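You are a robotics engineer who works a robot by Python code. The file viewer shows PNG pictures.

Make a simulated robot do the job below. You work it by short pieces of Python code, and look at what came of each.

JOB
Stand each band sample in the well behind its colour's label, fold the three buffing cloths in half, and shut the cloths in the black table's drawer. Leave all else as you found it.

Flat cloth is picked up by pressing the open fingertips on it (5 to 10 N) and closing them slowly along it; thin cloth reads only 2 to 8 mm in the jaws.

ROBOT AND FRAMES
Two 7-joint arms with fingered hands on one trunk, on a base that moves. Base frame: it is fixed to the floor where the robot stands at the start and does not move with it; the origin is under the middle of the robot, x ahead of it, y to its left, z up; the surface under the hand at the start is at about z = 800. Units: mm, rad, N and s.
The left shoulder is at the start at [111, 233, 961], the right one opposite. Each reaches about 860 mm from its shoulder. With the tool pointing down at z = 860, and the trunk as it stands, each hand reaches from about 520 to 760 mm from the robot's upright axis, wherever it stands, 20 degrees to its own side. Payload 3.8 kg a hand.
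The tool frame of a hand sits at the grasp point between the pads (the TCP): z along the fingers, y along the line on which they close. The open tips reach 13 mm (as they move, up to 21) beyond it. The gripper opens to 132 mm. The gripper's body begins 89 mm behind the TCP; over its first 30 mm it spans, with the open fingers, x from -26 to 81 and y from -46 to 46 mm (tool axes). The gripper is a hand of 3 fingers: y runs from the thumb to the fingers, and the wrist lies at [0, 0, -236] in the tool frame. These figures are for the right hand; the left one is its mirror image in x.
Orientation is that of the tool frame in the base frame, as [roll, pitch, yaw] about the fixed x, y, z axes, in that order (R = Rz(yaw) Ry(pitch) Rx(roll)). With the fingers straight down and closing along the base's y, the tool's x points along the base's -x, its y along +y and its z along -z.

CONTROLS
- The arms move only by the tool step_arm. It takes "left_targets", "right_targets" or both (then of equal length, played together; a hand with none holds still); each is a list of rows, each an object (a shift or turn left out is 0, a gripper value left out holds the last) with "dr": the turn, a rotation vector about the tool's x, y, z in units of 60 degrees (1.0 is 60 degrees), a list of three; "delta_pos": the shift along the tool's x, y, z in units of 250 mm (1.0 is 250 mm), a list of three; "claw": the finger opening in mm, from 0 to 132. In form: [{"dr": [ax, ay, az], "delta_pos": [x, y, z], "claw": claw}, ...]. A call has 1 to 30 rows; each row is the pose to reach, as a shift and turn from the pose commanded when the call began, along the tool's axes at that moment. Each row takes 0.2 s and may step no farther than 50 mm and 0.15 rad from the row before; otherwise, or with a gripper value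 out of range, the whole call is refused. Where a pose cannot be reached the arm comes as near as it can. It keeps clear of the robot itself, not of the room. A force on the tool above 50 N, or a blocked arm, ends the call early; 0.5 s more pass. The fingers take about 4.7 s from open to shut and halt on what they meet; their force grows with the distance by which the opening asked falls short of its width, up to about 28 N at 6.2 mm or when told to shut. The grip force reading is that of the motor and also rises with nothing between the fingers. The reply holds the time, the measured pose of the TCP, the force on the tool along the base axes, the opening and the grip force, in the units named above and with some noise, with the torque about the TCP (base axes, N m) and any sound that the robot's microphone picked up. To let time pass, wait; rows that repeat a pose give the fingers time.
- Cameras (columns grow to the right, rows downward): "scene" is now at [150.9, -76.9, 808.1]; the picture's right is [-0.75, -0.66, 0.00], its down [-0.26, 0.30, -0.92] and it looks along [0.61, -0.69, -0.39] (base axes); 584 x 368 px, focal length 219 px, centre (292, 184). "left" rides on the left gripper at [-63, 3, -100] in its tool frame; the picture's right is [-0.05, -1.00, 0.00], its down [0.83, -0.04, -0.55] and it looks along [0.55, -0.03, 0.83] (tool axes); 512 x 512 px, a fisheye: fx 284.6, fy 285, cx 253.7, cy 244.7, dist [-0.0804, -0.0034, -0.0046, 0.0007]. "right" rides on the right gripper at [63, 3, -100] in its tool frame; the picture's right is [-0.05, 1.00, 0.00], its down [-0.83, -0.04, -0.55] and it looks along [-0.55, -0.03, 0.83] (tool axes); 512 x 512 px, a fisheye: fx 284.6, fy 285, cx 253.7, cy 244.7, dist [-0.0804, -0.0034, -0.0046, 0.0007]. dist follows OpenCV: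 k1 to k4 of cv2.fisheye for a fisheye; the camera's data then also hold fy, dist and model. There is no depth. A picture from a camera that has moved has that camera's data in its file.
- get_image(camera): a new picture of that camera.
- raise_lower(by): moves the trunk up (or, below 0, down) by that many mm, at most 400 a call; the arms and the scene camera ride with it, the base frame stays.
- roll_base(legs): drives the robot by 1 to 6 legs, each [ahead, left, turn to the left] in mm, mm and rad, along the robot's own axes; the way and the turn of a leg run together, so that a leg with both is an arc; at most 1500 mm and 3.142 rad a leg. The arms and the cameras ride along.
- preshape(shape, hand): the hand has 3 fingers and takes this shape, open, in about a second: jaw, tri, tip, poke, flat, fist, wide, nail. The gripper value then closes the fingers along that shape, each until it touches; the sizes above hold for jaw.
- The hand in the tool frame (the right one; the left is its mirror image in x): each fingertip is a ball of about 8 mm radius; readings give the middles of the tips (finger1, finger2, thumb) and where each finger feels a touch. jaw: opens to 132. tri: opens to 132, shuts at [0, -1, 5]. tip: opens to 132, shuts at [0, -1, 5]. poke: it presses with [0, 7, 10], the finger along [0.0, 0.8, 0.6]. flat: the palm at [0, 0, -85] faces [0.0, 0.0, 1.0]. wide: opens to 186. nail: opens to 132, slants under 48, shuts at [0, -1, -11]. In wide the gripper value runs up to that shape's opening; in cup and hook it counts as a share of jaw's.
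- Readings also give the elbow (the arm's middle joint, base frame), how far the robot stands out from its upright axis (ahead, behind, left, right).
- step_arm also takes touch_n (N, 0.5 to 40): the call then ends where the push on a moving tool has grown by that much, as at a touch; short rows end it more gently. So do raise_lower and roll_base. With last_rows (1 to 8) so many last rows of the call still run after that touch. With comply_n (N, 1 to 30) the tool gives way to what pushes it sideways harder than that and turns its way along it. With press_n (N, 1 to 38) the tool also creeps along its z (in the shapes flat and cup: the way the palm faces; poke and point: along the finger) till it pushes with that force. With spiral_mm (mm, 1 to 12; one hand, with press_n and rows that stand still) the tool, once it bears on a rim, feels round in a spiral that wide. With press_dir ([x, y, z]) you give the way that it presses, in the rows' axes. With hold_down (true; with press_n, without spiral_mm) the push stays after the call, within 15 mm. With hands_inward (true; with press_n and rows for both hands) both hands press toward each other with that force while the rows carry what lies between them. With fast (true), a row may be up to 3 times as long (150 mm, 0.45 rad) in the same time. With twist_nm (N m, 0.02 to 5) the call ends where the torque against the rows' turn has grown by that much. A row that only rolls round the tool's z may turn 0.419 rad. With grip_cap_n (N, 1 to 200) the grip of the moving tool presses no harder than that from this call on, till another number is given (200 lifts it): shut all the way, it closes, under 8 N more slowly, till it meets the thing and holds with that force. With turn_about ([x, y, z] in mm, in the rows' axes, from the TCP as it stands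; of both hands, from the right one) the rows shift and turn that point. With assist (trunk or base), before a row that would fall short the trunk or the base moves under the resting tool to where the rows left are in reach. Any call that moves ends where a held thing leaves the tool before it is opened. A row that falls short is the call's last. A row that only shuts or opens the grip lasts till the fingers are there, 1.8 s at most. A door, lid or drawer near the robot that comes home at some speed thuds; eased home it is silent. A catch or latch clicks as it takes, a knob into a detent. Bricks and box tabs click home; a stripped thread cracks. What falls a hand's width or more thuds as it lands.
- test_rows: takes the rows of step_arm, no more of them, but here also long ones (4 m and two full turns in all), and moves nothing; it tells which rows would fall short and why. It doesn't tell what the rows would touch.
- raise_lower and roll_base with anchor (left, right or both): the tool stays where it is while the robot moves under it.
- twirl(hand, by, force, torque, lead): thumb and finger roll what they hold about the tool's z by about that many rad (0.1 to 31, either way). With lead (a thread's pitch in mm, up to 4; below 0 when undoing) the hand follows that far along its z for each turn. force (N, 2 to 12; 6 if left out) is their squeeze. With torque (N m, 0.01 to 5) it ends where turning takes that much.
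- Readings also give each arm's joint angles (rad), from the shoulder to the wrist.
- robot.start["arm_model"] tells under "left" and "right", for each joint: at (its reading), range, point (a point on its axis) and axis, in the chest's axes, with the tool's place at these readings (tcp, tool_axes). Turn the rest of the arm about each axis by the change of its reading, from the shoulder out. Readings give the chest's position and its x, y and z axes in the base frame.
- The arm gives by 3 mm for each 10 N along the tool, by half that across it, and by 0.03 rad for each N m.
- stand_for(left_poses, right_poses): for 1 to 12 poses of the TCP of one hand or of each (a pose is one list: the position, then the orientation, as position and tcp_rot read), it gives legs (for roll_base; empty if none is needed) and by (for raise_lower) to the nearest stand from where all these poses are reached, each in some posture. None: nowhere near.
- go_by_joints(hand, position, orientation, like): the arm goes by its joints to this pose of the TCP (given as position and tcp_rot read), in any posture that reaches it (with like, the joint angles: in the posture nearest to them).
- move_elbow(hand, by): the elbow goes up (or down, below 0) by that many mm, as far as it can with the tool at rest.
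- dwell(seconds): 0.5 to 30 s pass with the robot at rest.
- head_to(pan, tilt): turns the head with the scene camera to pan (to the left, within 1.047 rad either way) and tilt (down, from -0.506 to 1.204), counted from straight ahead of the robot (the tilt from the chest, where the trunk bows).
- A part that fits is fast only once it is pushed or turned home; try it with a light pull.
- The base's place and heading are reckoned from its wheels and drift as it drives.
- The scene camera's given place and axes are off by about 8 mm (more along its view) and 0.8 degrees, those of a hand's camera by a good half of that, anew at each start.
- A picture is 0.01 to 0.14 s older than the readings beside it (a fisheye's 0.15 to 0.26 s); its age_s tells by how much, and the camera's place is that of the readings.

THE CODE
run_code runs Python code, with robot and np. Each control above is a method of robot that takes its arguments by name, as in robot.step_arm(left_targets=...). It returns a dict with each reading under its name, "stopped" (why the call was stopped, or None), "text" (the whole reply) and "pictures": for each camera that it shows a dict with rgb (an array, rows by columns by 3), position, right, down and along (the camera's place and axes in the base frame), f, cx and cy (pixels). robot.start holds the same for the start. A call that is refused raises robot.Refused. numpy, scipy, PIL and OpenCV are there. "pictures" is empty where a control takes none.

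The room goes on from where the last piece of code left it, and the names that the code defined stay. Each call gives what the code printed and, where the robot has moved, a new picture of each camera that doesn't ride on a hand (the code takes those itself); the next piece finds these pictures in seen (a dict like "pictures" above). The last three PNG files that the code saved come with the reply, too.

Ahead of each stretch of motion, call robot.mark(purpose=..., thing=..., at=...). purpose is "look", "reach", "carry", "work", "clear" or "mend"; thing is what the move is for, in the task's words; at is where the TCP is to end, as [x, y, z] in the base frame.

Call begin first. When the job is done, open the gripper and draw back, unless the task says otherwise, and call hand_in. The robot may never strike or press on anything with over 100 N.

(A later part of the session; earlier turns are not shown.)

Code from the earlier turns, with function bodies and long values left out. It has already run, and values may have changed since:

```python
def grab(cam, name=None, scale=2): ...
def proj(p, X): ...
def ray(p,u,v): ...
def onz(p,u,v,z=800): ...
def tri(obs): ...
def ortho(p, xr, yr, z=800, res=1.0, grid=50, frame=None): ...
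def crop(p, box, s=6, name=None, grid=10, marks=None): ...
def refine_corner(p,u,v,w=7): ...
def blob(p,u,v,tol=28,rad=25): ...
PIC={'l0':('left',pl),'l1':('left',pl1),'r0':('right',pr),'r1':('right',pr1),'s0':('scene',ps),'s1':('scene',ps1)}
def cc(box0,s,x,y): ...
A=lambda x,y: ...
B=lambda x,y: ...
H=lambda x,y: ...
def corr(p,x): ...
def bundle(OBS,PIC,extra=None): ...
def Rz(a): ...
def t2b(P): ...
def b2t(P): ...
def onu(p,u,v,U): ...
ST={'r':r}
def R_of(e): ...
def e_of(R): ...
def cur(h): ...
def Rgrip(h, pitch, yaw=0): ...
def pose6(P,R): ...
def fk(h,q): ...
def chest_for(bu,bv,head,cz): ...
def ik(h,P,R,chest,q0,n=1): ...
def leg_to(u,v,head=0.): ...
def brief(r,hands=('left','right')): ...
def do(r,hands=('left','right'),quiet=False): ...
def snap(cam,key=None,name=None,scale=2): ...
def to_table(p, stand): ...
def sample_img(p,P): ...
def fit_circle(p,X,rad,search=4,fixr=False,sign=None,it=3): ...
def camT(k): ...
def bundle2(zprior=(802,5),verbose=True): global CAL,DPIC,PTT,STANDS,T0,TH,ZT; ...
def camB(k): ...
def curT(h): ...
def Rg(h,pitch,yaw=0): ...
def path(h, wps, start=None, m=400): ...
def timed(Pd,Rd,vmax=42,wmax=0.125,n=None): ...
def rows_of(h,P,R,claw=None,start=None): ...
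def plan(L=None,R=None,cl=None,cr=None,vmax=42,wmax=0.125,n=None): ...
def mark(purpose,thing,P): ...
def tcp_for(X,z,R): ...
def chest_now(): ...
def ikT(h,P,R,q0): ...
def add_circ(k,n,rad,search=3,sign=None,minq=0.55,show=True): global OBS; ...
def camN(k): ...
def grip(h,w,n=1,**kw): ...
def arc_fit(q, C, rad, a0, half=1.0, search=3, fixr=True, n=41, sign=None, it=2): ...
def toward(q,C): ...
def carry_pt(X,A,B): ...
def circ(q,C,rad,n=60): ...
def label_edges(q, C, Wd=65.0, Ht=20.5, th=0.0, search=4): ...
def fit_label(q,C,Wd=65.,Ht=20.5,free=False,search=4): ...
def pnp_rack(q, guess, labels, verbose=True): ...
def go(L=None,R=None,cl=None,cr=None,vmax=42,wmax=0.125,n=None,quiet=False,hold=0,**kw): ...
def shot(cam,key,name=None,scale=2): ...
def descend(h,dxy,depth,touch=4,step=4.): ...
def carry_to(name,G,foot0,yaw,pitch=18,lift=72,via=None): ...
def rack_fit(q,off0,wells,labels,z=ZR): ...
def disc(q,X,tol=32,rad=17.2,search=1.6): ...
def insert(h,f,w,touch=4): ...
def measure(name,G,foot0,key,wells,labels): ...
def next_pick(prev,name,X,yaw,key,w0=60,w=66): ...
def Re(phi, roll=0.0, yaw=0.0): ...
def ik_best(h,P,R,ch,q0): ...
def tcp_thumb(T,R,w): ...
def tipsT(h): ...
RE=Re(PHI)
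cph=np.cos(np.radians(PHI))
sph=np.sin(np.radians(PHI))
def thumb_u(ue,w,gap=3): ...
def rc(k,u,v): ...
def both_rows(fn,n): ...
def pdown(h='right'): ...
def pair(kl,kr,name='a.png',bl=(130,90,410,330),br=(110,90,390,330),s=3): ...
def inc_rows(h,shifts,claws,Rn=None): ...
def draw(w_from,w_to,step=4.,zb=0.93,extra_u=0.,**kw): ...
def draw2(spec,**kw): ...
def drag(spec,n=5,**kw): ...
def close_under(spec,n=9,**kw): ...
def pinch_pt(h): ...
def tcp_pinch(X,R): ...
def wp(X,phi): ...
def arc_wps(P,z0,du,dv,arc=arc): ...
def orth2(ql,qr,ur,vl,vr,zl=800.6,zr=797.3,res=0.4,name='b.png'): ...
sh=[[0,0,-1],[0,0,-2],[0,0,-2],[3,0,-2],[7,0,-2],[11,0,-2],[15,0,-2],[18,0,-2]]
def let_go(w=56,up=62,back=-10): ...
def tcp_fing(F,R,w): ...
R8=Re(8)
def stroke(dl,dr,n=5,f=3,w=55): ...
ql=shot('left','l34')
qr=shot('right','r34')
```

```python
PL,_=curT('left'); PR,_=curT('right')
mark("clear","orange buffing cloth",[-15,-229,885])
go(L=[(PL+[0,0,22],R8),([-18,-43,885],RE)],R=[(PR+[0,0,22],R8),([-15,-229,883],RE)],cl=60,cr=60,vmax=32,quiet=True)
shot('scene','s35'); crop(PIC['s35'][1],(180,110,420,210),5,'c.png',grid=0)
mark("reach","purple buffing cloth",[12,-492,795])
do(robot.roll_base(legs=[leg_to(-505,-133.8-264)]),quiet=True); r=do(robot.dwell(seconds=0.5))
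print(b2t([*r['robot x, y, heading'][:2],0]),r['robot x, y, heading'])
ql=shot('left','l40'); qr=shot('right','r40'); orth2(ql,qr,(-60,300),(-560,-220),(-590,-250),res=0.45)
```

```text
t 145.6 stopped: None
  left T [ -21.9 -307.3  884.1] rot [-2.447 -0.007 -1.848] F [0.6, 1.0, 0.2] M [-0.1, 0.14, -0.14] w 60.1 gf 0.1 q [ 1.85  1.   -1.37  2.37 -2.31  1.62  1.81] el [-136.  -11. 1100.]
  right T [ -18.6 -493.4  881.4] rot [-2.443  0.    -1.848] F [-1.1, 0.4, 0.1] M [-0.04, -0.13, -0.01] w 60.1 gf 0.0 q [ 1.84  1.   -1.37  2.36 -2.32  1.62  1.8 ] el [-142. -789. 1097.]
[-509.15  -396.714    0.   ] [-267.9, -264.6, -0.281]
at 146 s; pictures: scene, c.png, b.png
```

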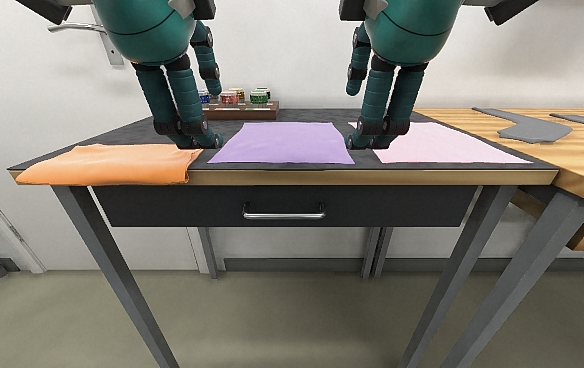

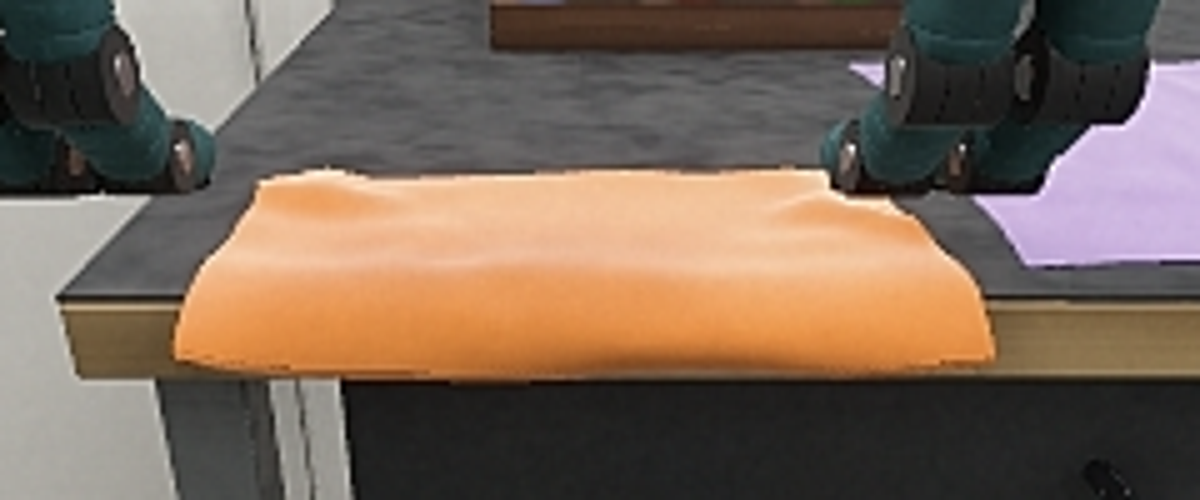

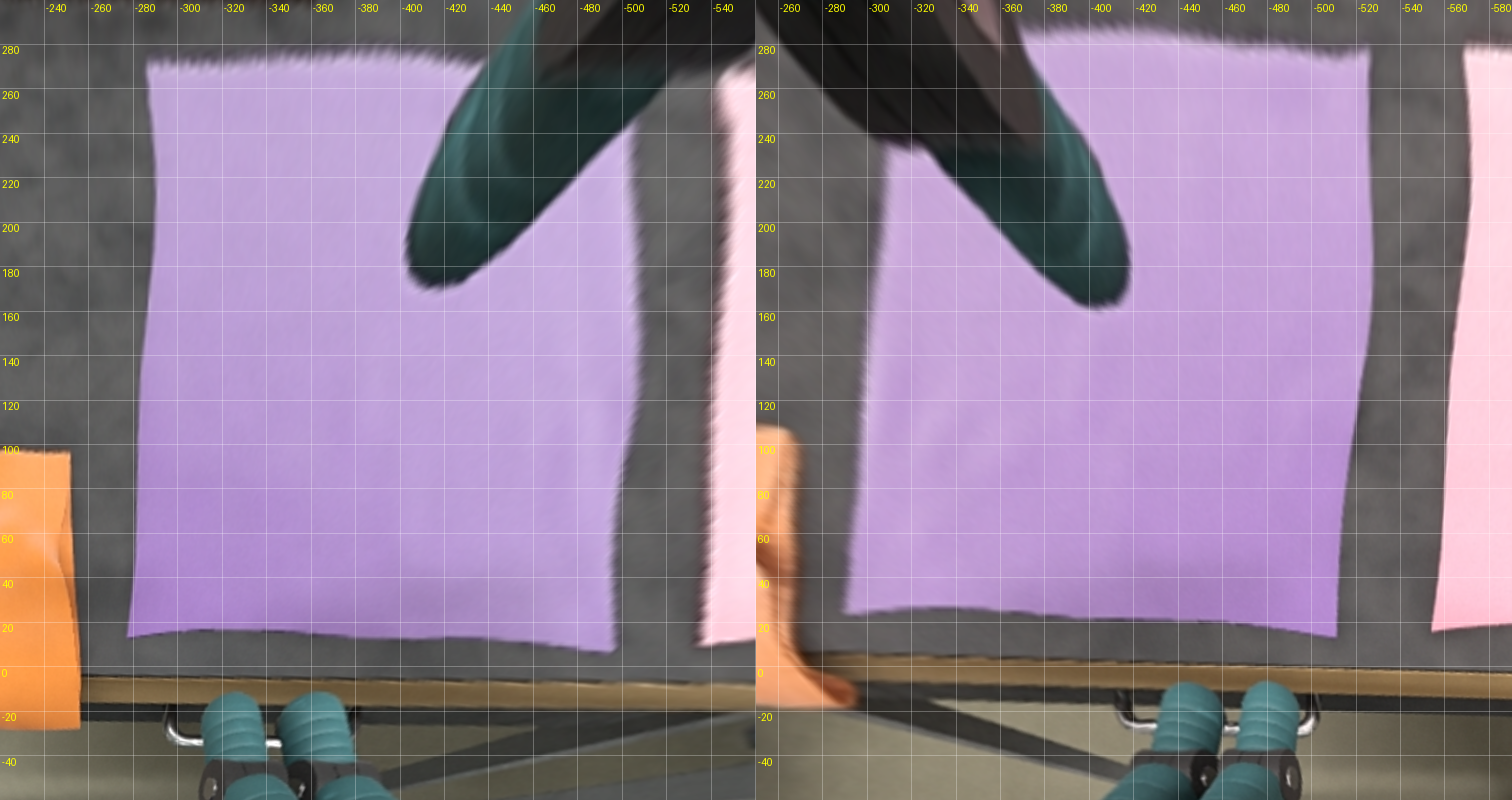

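```python
def edge_draw(E,name):
    W0=70.; Pk={h:tcp_thumb([E[h]['ce']+32,E[h]['v'],E[h]['zt']+4],RE,W0) for h in E}
    for h in E: print(h,'finger gap to rim',E[h]['ue']-8-(E[h]['ce']+32-(W0+16.5)*cph+sph))
    mark("reach",name,Pk['right'])
    a=plan(L=[(Pk['left']+[-7,0,30],RE),(Pk['left'],RE)],R=[(Pk['right']+[-7,0,30],RE),(Pk['right'],RE)],cl=W0,cr=W0,vmax=22)
    t=robot.test_rows(**a)['text']; assert t.startswith('every'),t
    r=do(robot.step_arm(**a),quiet=True); assert not r['stopped']; print(tipsT('left'),tipsT('right'))
    mark("work",name,[62,E['right']['v']-10,826])
    a={}; n=9
    for h in E:
        T=tipsT(h)[2]; dz=E[h]['zt']-T[2]-1.2; du=(E[h]['ue']+10-3)-T[0]+18*cph
        sh=[[0,0,dz*.5],[0,0,dz],[0,0,dz],[0,0,dz]]+[[du*(i+1)/n,0,dz+18*sph*.92*(i+1)/n] for i in range(n)]
        a[h+'_targets']=inc_rows(h,sh,[W0]*4+list(np.linspace(W0,34,n+1)[1:]))
    r=do(robot.step_arm(**a,press_n=5,press_dir=pdown())); print(r.get('left_touch'),r.get('right_touch')); print(tipsT('left'),tipsT('right'))
E={'left':dict(ue=-2.2,ce=16.,v=-303.,zt=810.),'right':dict(ue=1.4,ce=18.,v=-487.,zt=806.5)}
edge_draw(E,"purple buffing cloth")
ql=shot('left','l41'); qr=shot('right','r41'); pair('l41','r41')
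```

```text
left finger gap to rim 7.420056720105066
right finger gap to rim 9.020056720105066
[[ -16.542 -290.854  757.339]
 [ -18.059 -314.348  757.746]
 [  48.458 -303.501  814.44 ]] [[ -14.984 -499.116  754.873]
 [ -15.913 -474.511  754.276]
 [  49.716 -486.485  811.331]]
t 150.4 stopped: None
  left T [ -18.1 -303.6  792.6] rot [-2.44   0.    -1.845] F [2.3, 0.3, 2.9] M [-0.07, 0.12, -0.13] w 38.9 gf 1.1 q [ 1.66  0.93 -1.49  2.29 -2.6   1.56  1.84] el [-140.  -13. 1037.]
  right T [ -11.4 -486.9  790.4] rot [-2.435  0.004 -1.847] F [3.0, 0.5, 5.6] M [-0.11, -0.19, -0.03] w 34.9 gf 0.2 q [ 1.66  0.9  -1.48  2.25 -2.6   1.54  1.82] el [-142. -779. 1033.]
  >> left joints allow a turn about the tool's z of: [5.76, -1.745]
  >> right joints allow a turn about the tool's z of: [1.745, -5.76]
None [None, None, [0.2, -24.4, 10.1]]
[[ -32.498 -291.248  774.012]
 [ -32.053 -315.549  774.041]
 [  10.13  -304.343  810.45 ]] [[ -21.545 -499.727  777.809]
 [ -21.731 -474.526  777.791]
 [  12.184 -486.587  807.264]]
at 151 s; pictures: scene, a.png
```

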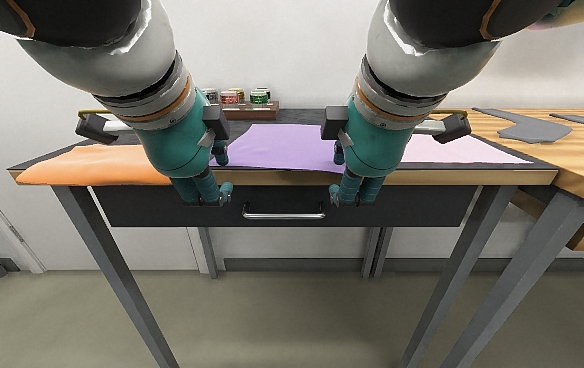

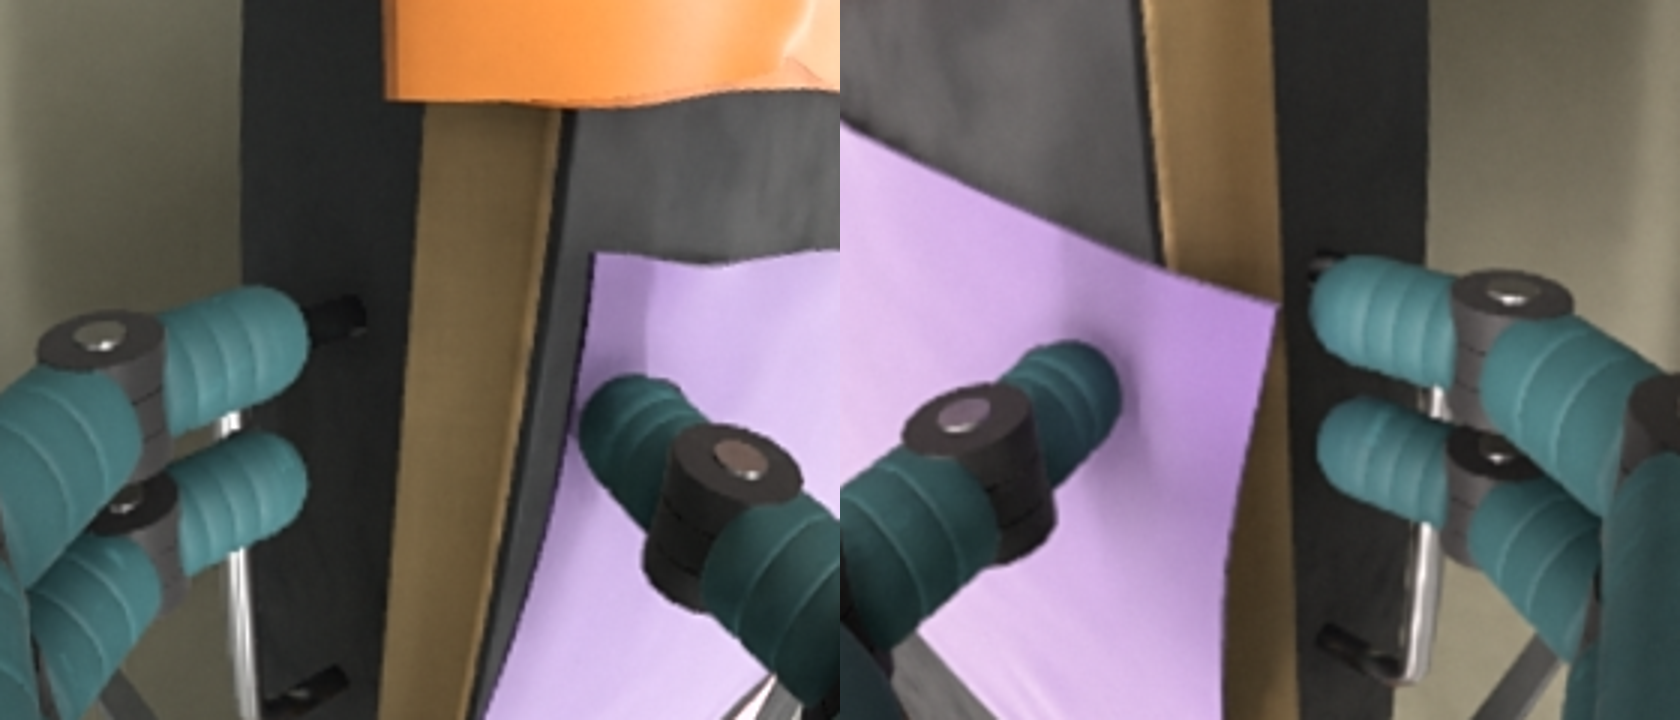

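```python
ql=shot('left','l41'); qr=shot('right','r41')
orth2(ql,qr,(-40,80),(-420,-260),(-540,-380),res=0.2)
print(ST['r']['left_fingertips'],ST['r']['right_fingertips'])
crop(PIC['l41'][1],(280,150,400,280),8,'c.png'); crop(PIC['r41'][1],(130,150,270,280),8,'d.png');
```

```text
[[-12.3, 23.0, 4.9], [12.0, 22.6, 5.2], [0.7, -33.1, 4.6]] [[12.9, 15.8, 3.0], [-12.3, 16.1, 2.9], [-0.5, -28.9, 2.5]]
at 151 s; pictures: b.png, c.png, d.png
```

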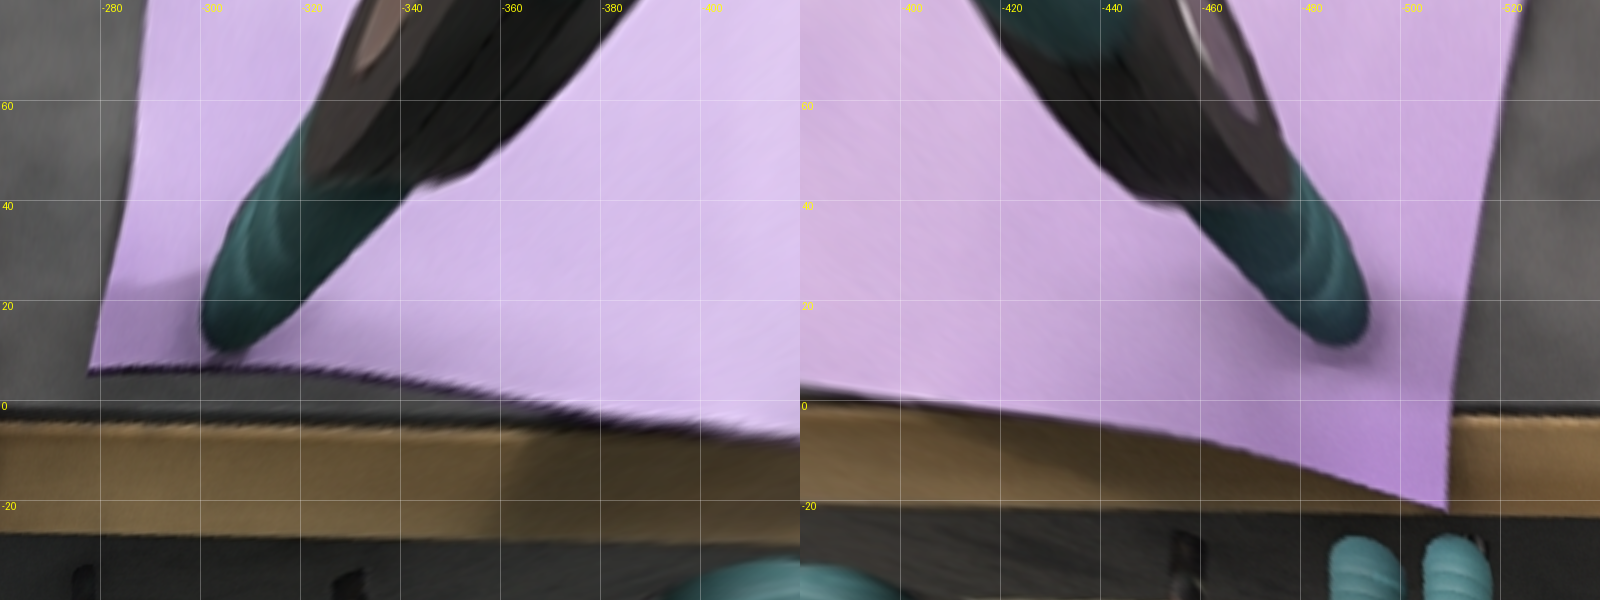

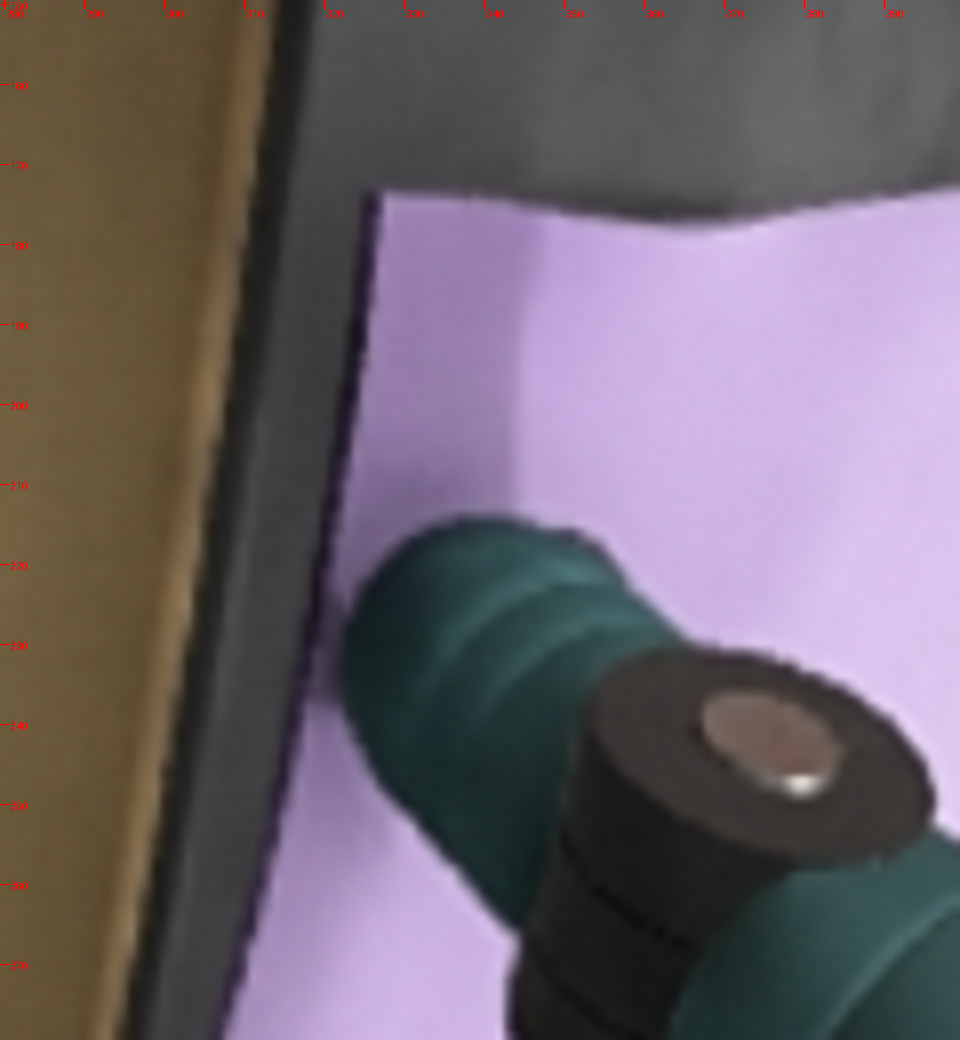

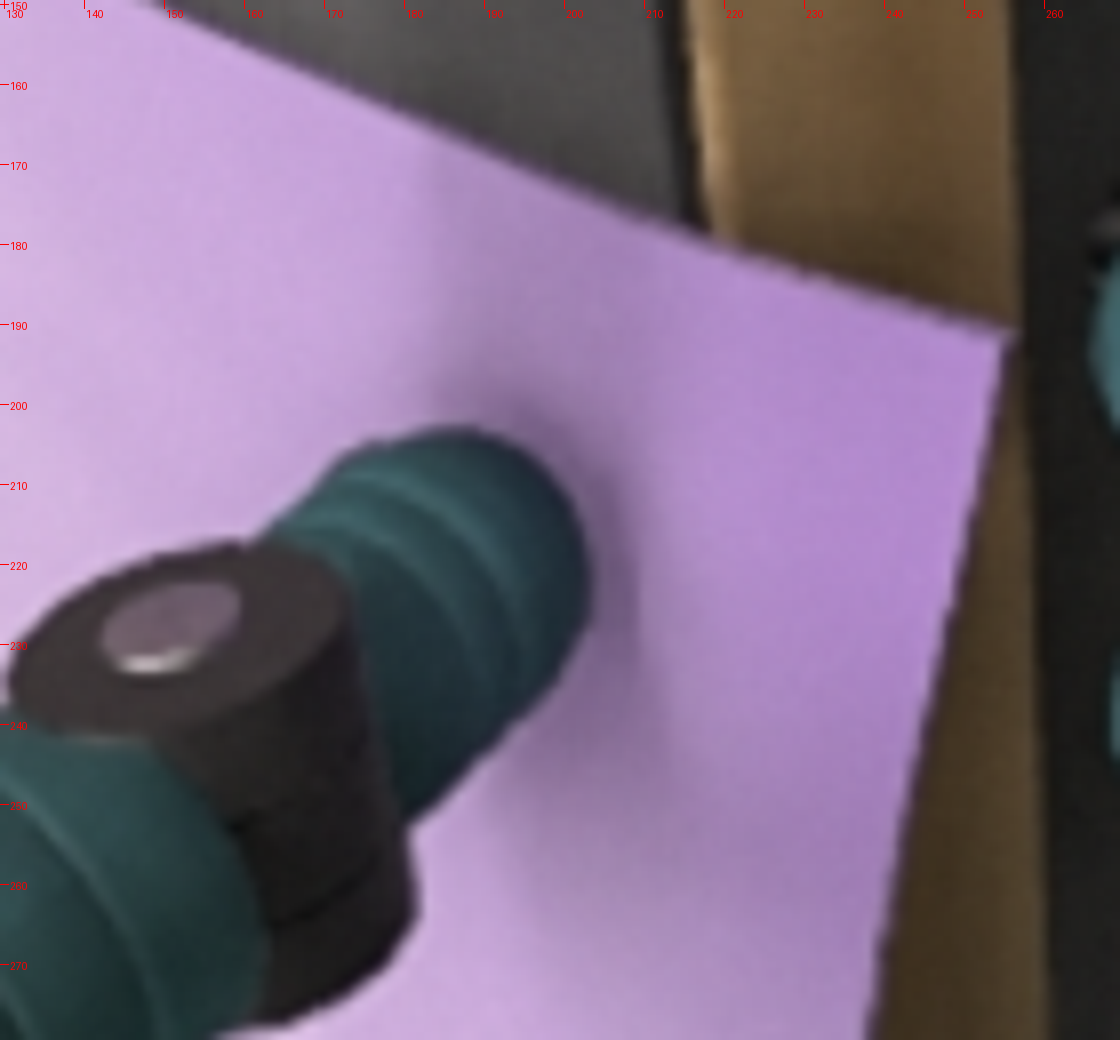

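```python
P,R=curT('left'); Pt=tcp_thumb([34.5,-300,812.5],RE,54)
mark("mend","purple buffing cloth",Pt)
go(L=[(P+[2,0,6],RE),(Pt+[-2,0,5],RE),(Pt,RE)],cl=54,vmax=8,quiet=True); print(tipsT('left'))
mark("work","purple buffing cloth",[62,-497,826])
T=tipsT('left')[2]; dz=810-T[2]-2; du=(E['left']['ue']+10-2.5)-T[0]; n=8
sh=[[0,0,dz*.6],[0,0,dz],[0,0,dz],[0,0,dz]]+[[du*(i+1)/n,0,dz] for i in range(n)]
r=do(robot.step_arm(left_targets=inc_rows('left',sh,[54]*len(sh)),press_n=8,press_dir=pdown('left'))); print(r.get('left_touch'),r.get('right_touch')); print(tipsT('left'),tipsT('right'))
ql=shot('left','l42'); qr=shot('right','r42'); pair('l42','r42')
```

```text
[[ -17.898 -287.273  765.442]
 [ -19.292 -311.873  764.141]
 [  36.834 -299.386  811.6  ]]
t 155.2 stopped: None
  left T [ -22.  -300.7  787.8] rot [-2.428 -0.003 -1.843] F [6.8, -1.1, 9.7] M [-0.12, -0.06, -0.12] w 55.4 gf 0.1 q [ 1.62  0.93 -1.48  2.3  -2.64  1.57  1.84] el [-144.   -9. 1027.]
  right T [ -10.4 -486.8  792.6] rot [-2.428  0.005 -1.848] F [3.4, -1.0, 9.2] M [-0.1, -0.28, -0.03] w 34.6 gf 0.1 q [ 1.66  0.9  -1.48  2.25 -2.6   1.55  1.83] el [-141. -778. 1033.]
  >> left joints allow a turn about the tool's z of: [5.76, -1.571]
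[None, None, [-0.5, -32.4, 11.0]] [None, None, [0.0, -21.3, 10.3]]
[[ -44.752 -288.499  761.608]
 [ -46.128 -313.103  760.362]
 [   9.316 -300.667  809.649]] [[ -25.303 -498.766  772.552]
 [ -25.412 -474.264  772.337]
 [  12.176 -486.333  806.859]]
at 155 s; pictures: scene, a.png
```

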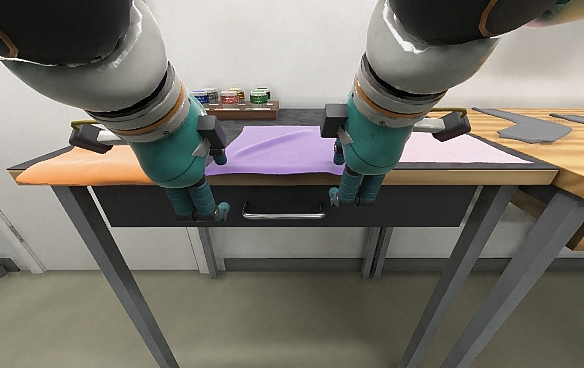

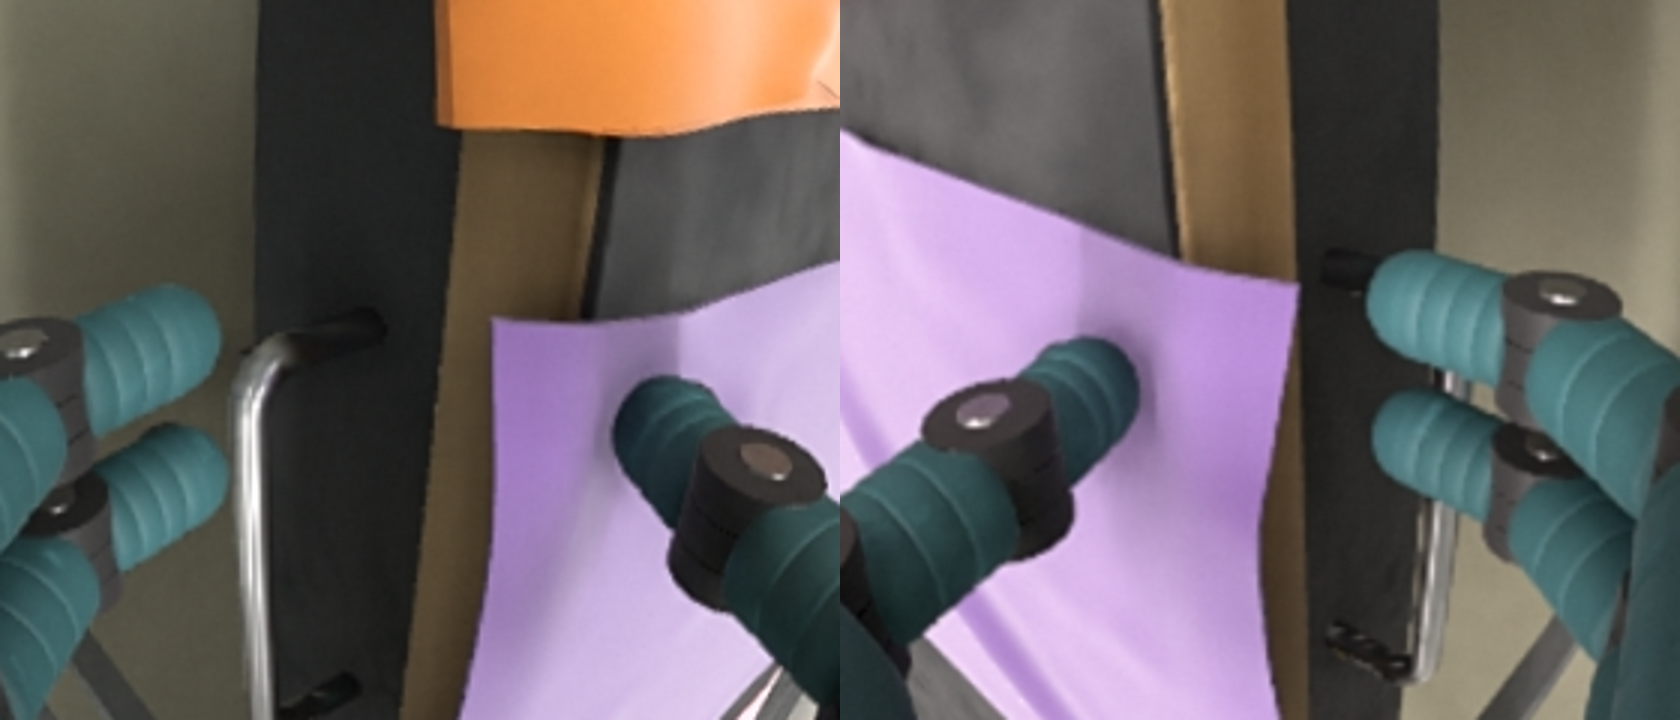

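```python
r=close_under({'left':(10.5,16.5,54),'right':(3.,10.5,34)},n=11,press_n=5,press_dir=pdown())
print(r['left_fingertips'],r['right_fingertips'],r.get('left_touch'),r.get('right_touch')); print(tipsT('left'),tipsT('right'))
ql=shot('left','l43'); qr=shot('right','r43'); pair('l43','r43')
```

```text
t 158.3 stopped: None
  left T [ -15.6 -299.6  800.9] rot [-2.445  0.    -1.843] F [0.4, 0.8, 0.2] M [-0.08, 0.11, -0.11] w 14.0 gf 0.1 q [ 1.65  0.95 -1.45  2.3  -2.57  1.56  1.8 ] el [-144.   -7. 1037.]
  right T [  -7.9 -486.5  802.7] rot [-2.433  0.005 -1.848] F [2.0, -0.9, 8.4] M [-0.11, -0.21, -0.04] w 8.6 gf 6.3 q [ 1.68  0.91 -1.46  2.25 -2.57  1.55  1.81] el [-141. -779. 1039.]
  >> left joints allow a turn about the tool's z of: [5.76, -1.745]
  >> right joints allow a turn about the tool's z of: [1.745, -5.76]
[[-12.1, 0.1, 5.3], [12.3, 2.2, 5.1], [0.0, -29.1, 4.2]] [[11.1, 3.4, 0.5], [-12.6, 5.2, 3.2], [0.0, -10.7, 1.5]] None [[16.3, -0.2, 11.1], None, None]
[[ -12.282 -287.458  796.771]
 [ -14.026 -311.858  795.577]
 [   9.407 -299.563  816.349]] [[ -10.23  -497.536  800.052]
 [  -9.715 -473.823  796.949]
 [   1.185 -486.538  808.524]]
at 159 s; pictures: scene, a.png
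```

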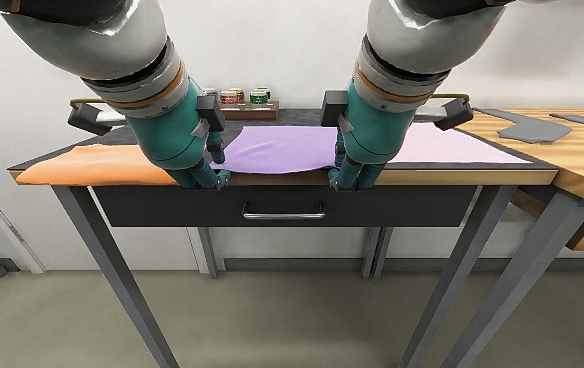

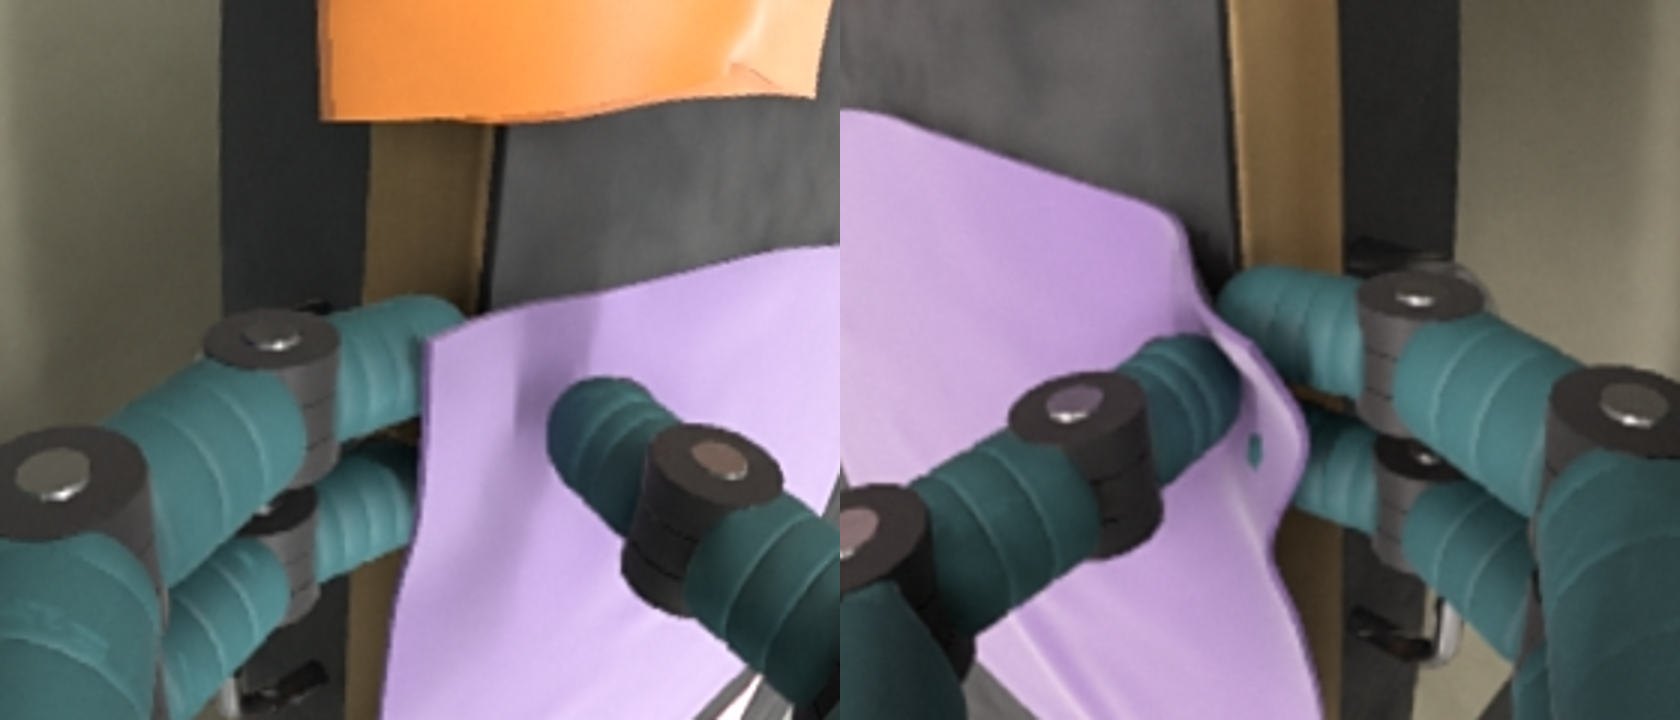

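```python
r=do(robot.step_arm(left_targets=[{'claw':0}]*2,right_targets=[{'claw':0}]*2))
print(r['left_fingertips'],r['right_fingertips'],r.get('left_touch'),r.get('right_touch')); print(tipsT('left'),tipsT('right'))
ql=shot('left','l44'); qr=shot('right','r44'); pair('l44','r44')
```

```text
t 160.7 stopped: None
  left T [ -15.7 -300.6  803.5] rot [-2.44  -0.003 -1.844] F [0.0, -0.2, 5.1] M [-0.12, 0.07, -0.16] w 0.0 gf 9.4 q [ 1.65  0.95 -1.44  2.3  -2.57  1.56  1.81] el [-144.   -6. 1038.]
  right T [  -9.1 -486.2  803. ] rot [-2.433  0.006 -1.846] F [1.1, -1.0, 8.9] M [-0.11, -0.19, -0.03] w 4.7 gf 11.3 q [ 1.68  0.91 -1.46  2.26 -2.57  1.56  1.81] el [-141. -779. 1039.]
  >> left joints allow a turn about the tool's z of: [5.76, -1.745]
  >> right joints allow a turn about the tool's z of: [1.745, -5.76]
[[-12.2, -2.5, 4.8], [11.8, -3.1, 3.8], [-0.2, -14.5, 3.6]] [[11.7, 4.0, 2.4], [-11.6, 6.3, 3.8], [0.8, -10.0, 4.0]] None None
[[ -10.702 -288.44   801.411]
 [ -10.919 -312.437  802.634]
 [  -2.326 -300.425  810.108]] [[ -10.649 -497.847  798.505]
 [ -11.409 -474.53   796.085]
 [   1.057 -487.032  806.466]]
at 161 s; pictures: scene, a.png
```

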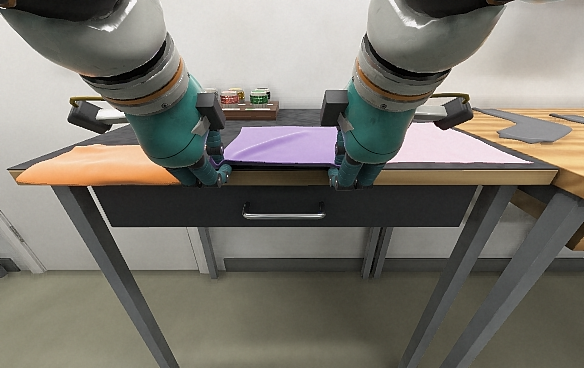

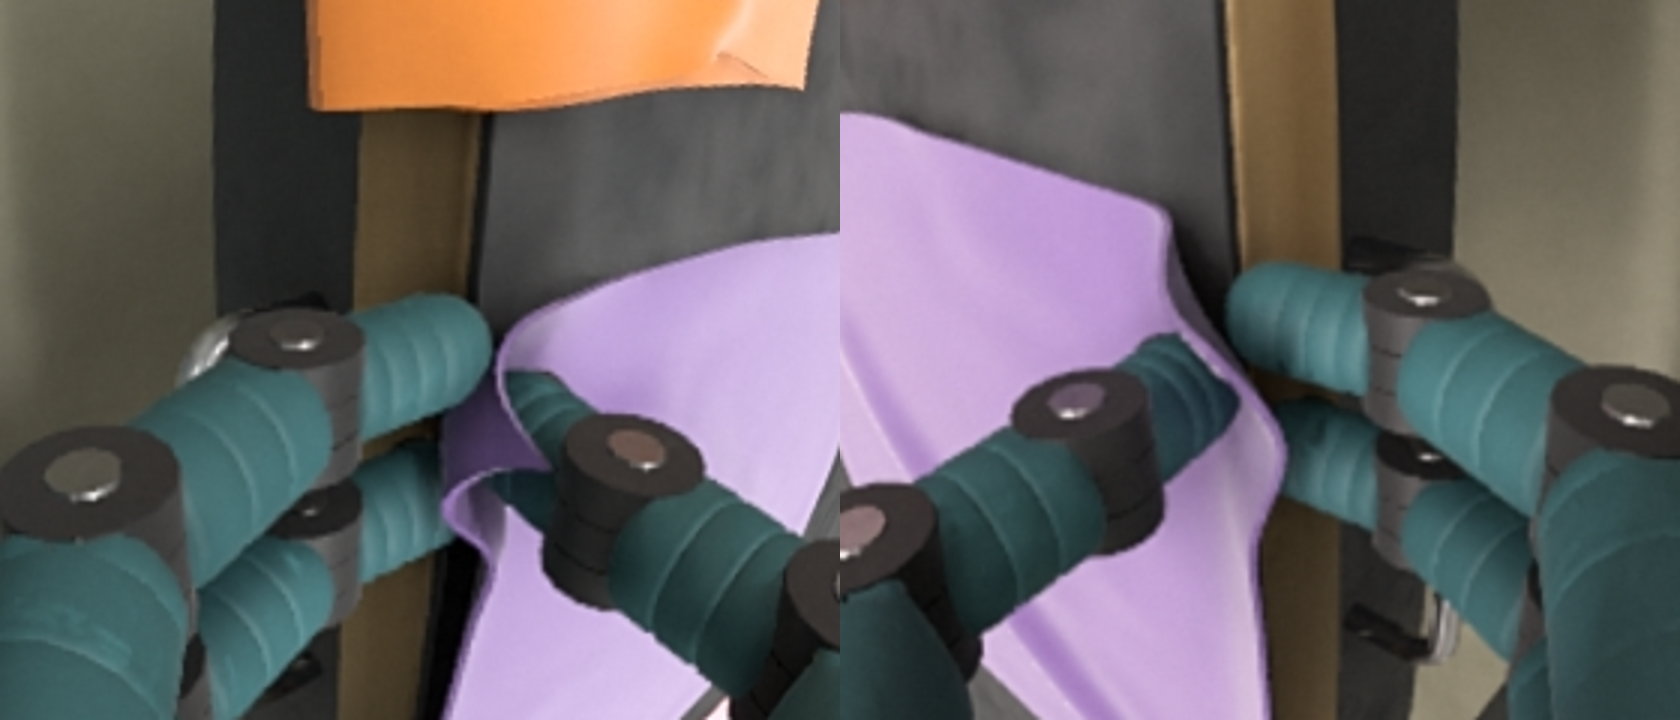

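```python
def lift_off():
    sl=[[-1,0,4],[-4,-1,8],[-9,-2,12],[-14,-3,16],[-16,-3,17]]; sr=[[a,-b,c] for a,b,c in sl]
    do(robot.step_arm(left_targets=inc_rows('left',sl,[0]*5),right_targets=inc_rows('right',sr,[0]*5)),quiet=True)
    r=do(robot.dwell(seconds=0.5)); print(r['left_fingertips'],r['right_fingertips']); print(pinch_pt('left'),pinch_pt('right'))
lift_off()
ql=shot('left','l45'); qr=shot('right','r45'); pair('l45','r45'); orth2(ql,qr,(-40,280),(-500,-240),(-580,-320),res=0.4)
```

```text
t 162.9 stopped: None
  left T [ -31.3 -303.   818.3] rot [-2.445  0.    -1.843] F [0.6, 0.6, 0.2] M [-0.07, 0.14, -0.12] w 0.0 gf 18.7 q [ 1.67  0.94 -1.42  2.36 -2.53  1.63  1.83] el [-141.  -10. 1043.]
  right T [ -26.6 -484.   816. ] rot [-2.444  0.003 -1.847] F [-0.8, 0.7, 0.1] M [-0.07, -0.12, -0.04] w 0.0 gf 21.6 q [ 1.69  0.91 -1.44  2.32 -2.53  1.62  1.84] el [-139. -777. 1044.]
[[-11.9, -3.8, 3.8], [11.9, -1.4, 4.5], [-0.2, -14.7, 2.7]] [[11.7, 4.0, 2.4], [-11.6, 4.8, 4.5], [-0.2, -5.9, 3.2]]
[ -25.627 -302.99   817.798] [ -20.932 -484.003  815.504]
at 163 s; pictures: scene, a.png, b.png
```

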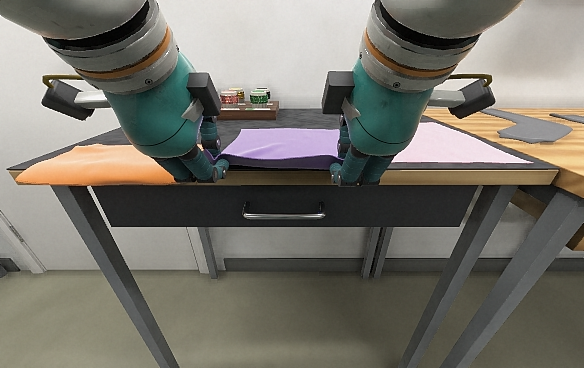

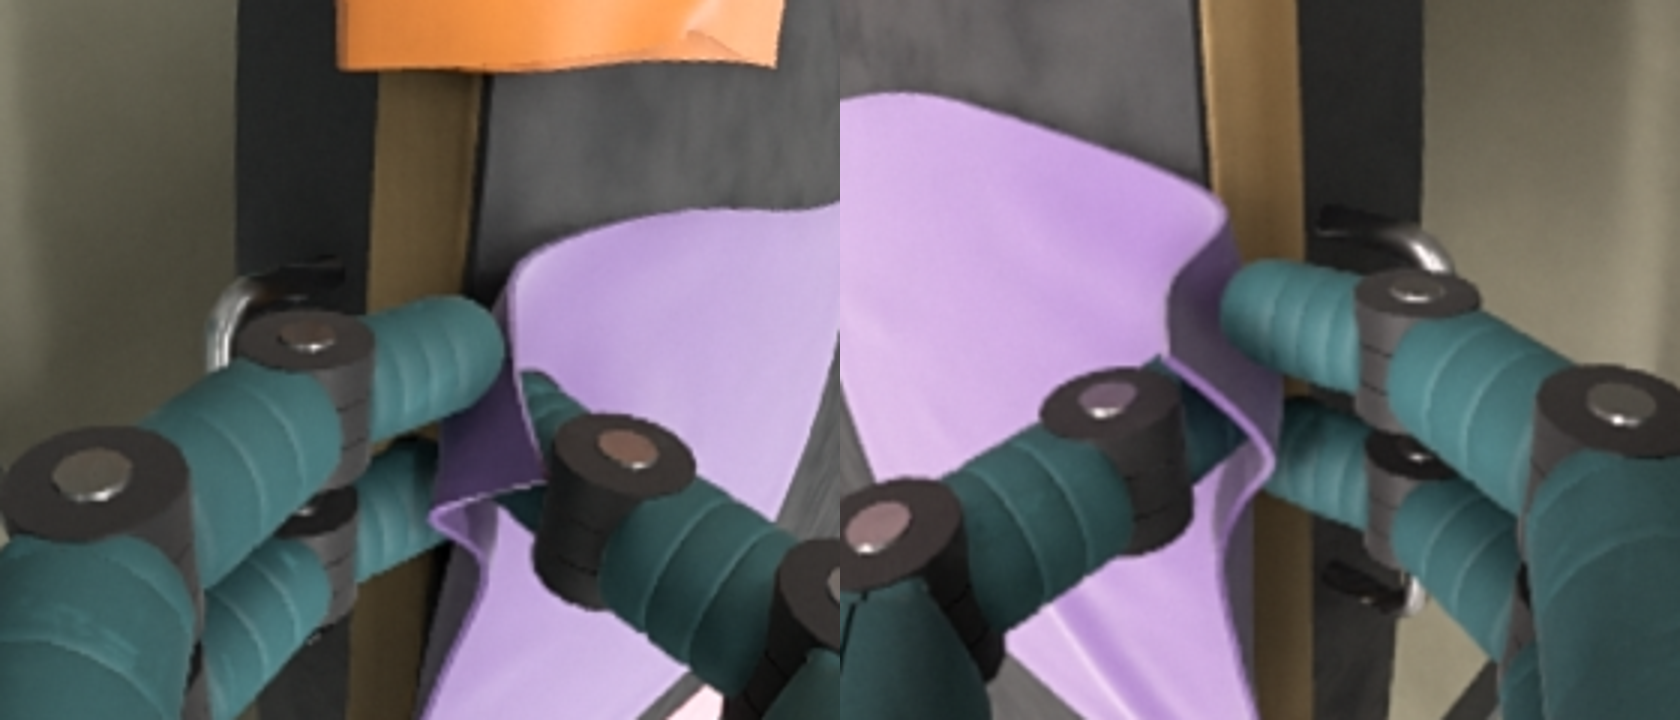

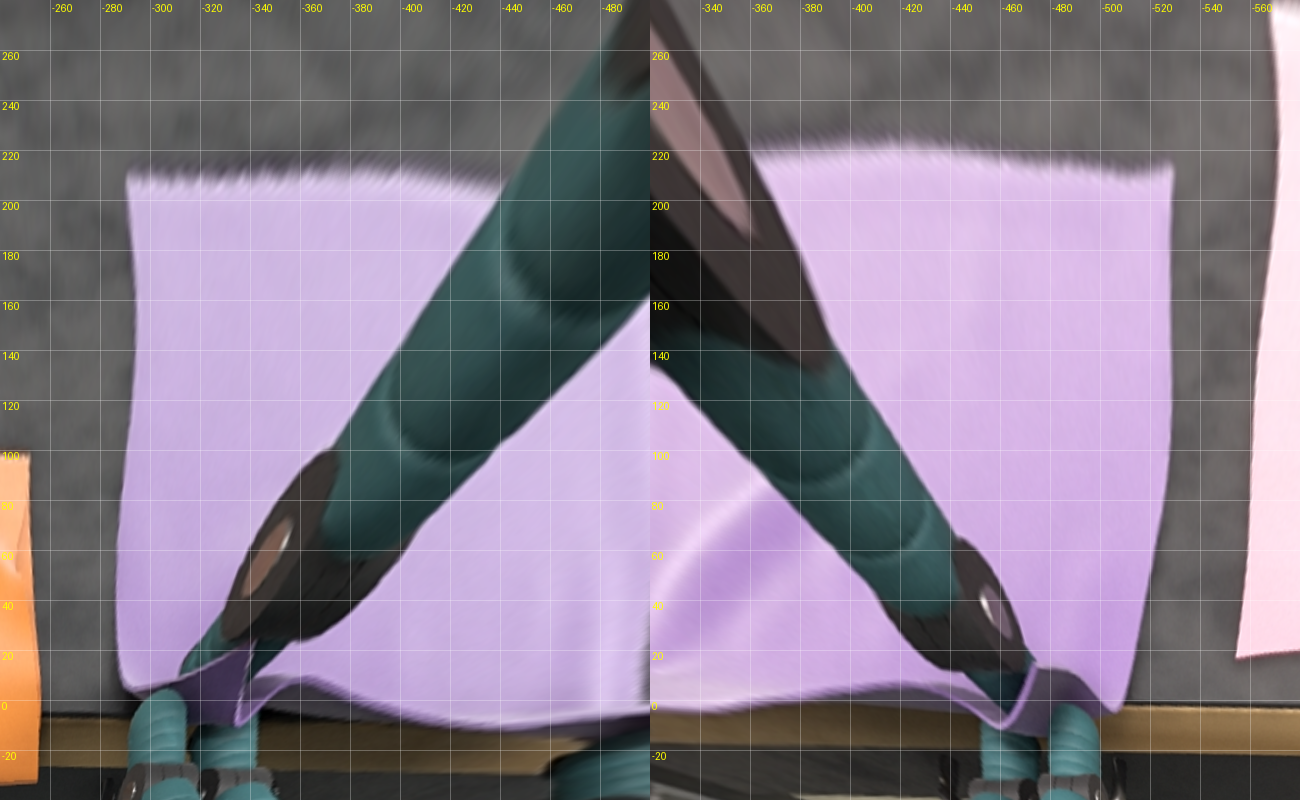

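```python
def fold_over(pull,uend,vend,z0={'left':800.6,'right':797.3}):
    W={}
    for h in ('left','right'):
        P=pinch_pt(h); u1=P[0]-pull[h]; dv=vend[h]-P[1]; z=z0[h]
        W[h]=[wp(P+[-25,0,5],35),wp([u1,P[1],z+29],15)]
    a=plan(L=W['left'],R=W['right'],vmax=16,cl=0,cr=0); st={h:(W[h][-1][0],W[h][-1][1]) for h in W}
    pp={}
    for h in W:
        P=pinch_pt(h); u1=P[0]-pull[h]; dv=vend[h]-P[1]; z=z0[h]; ue=uend[h]
        arc=[(u1*.8,70,15,.1),(u1*.46,99,10,.3),(-8,104,2,.55),(ue-28,80,-8,.8),(ue-7,47,-14,.95),(ue,26,-15,1)]
        pp[h]=path(h,[wp([u,P[1]+dv*f,z+zz_],phi) for u,zz_,phi,f in arc],start=st[h])
    n=max(len(timed(*pp[h],20)[0]) for h in pp)
    for h in pp: a[h+'_targets']+=rows_of(h,*timed(*pp[h],20,n=n),0)
    t=robot.test_rows(**a)['text']; print(len(a['left_targets']),t.split('\n')[0]); assert t.startswith('every')
    do(robot.step_arm(**a),quiet=True); do(robot.dwell(seconds=0.5)); print(pinch_pt('left'),pinch_pt('right'))
fold_over({'left':99,'right':95},{'left':58,'right':61},{'left':-317,'right':-498})
ql=shot('left','l46'); qr=shot('right','r46'); orth2(ql,qr,(-60,140),(-540,-240),(-570,-270))
crop(PIC['l46'][1],(80,60,440,400),3,'c.png',grid=0); crop(PIC['r46'][1],(70,60,430,400),3,'d.png',grid=0);
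```

```text
24 every row is in reach
t 168.8 stopped: None
  left T [  55.2 -316.7  830.8] rot [ 2.882 -0.002 -1.843] F [0.4, -0.7, 0.5] M [0.1, 0.04, -0.03] w 0.0 gf 28.0 q [ 1.83  0.64 -1.19  1.09 -1.48  1.74  0.86] el [-104. -113. 1062.]
  right T [  58.5 -497.7  828.2] rot [ 2.881 -0.002 -1.839] F [-0.2, 0.3, -0.9] M [-0.03, -0.01, 0.02] w 0.0 gf 28.6 q [ 1.83  0.66 -1.22  1.08 -1.48  1.74  0.82] el [-107. -691. 1063.]
[  58.03  -316.677  825.907] [  61.29  -497.745  823.304]
at 169 s; pictures: scene, b.png, c.png, d.png
```

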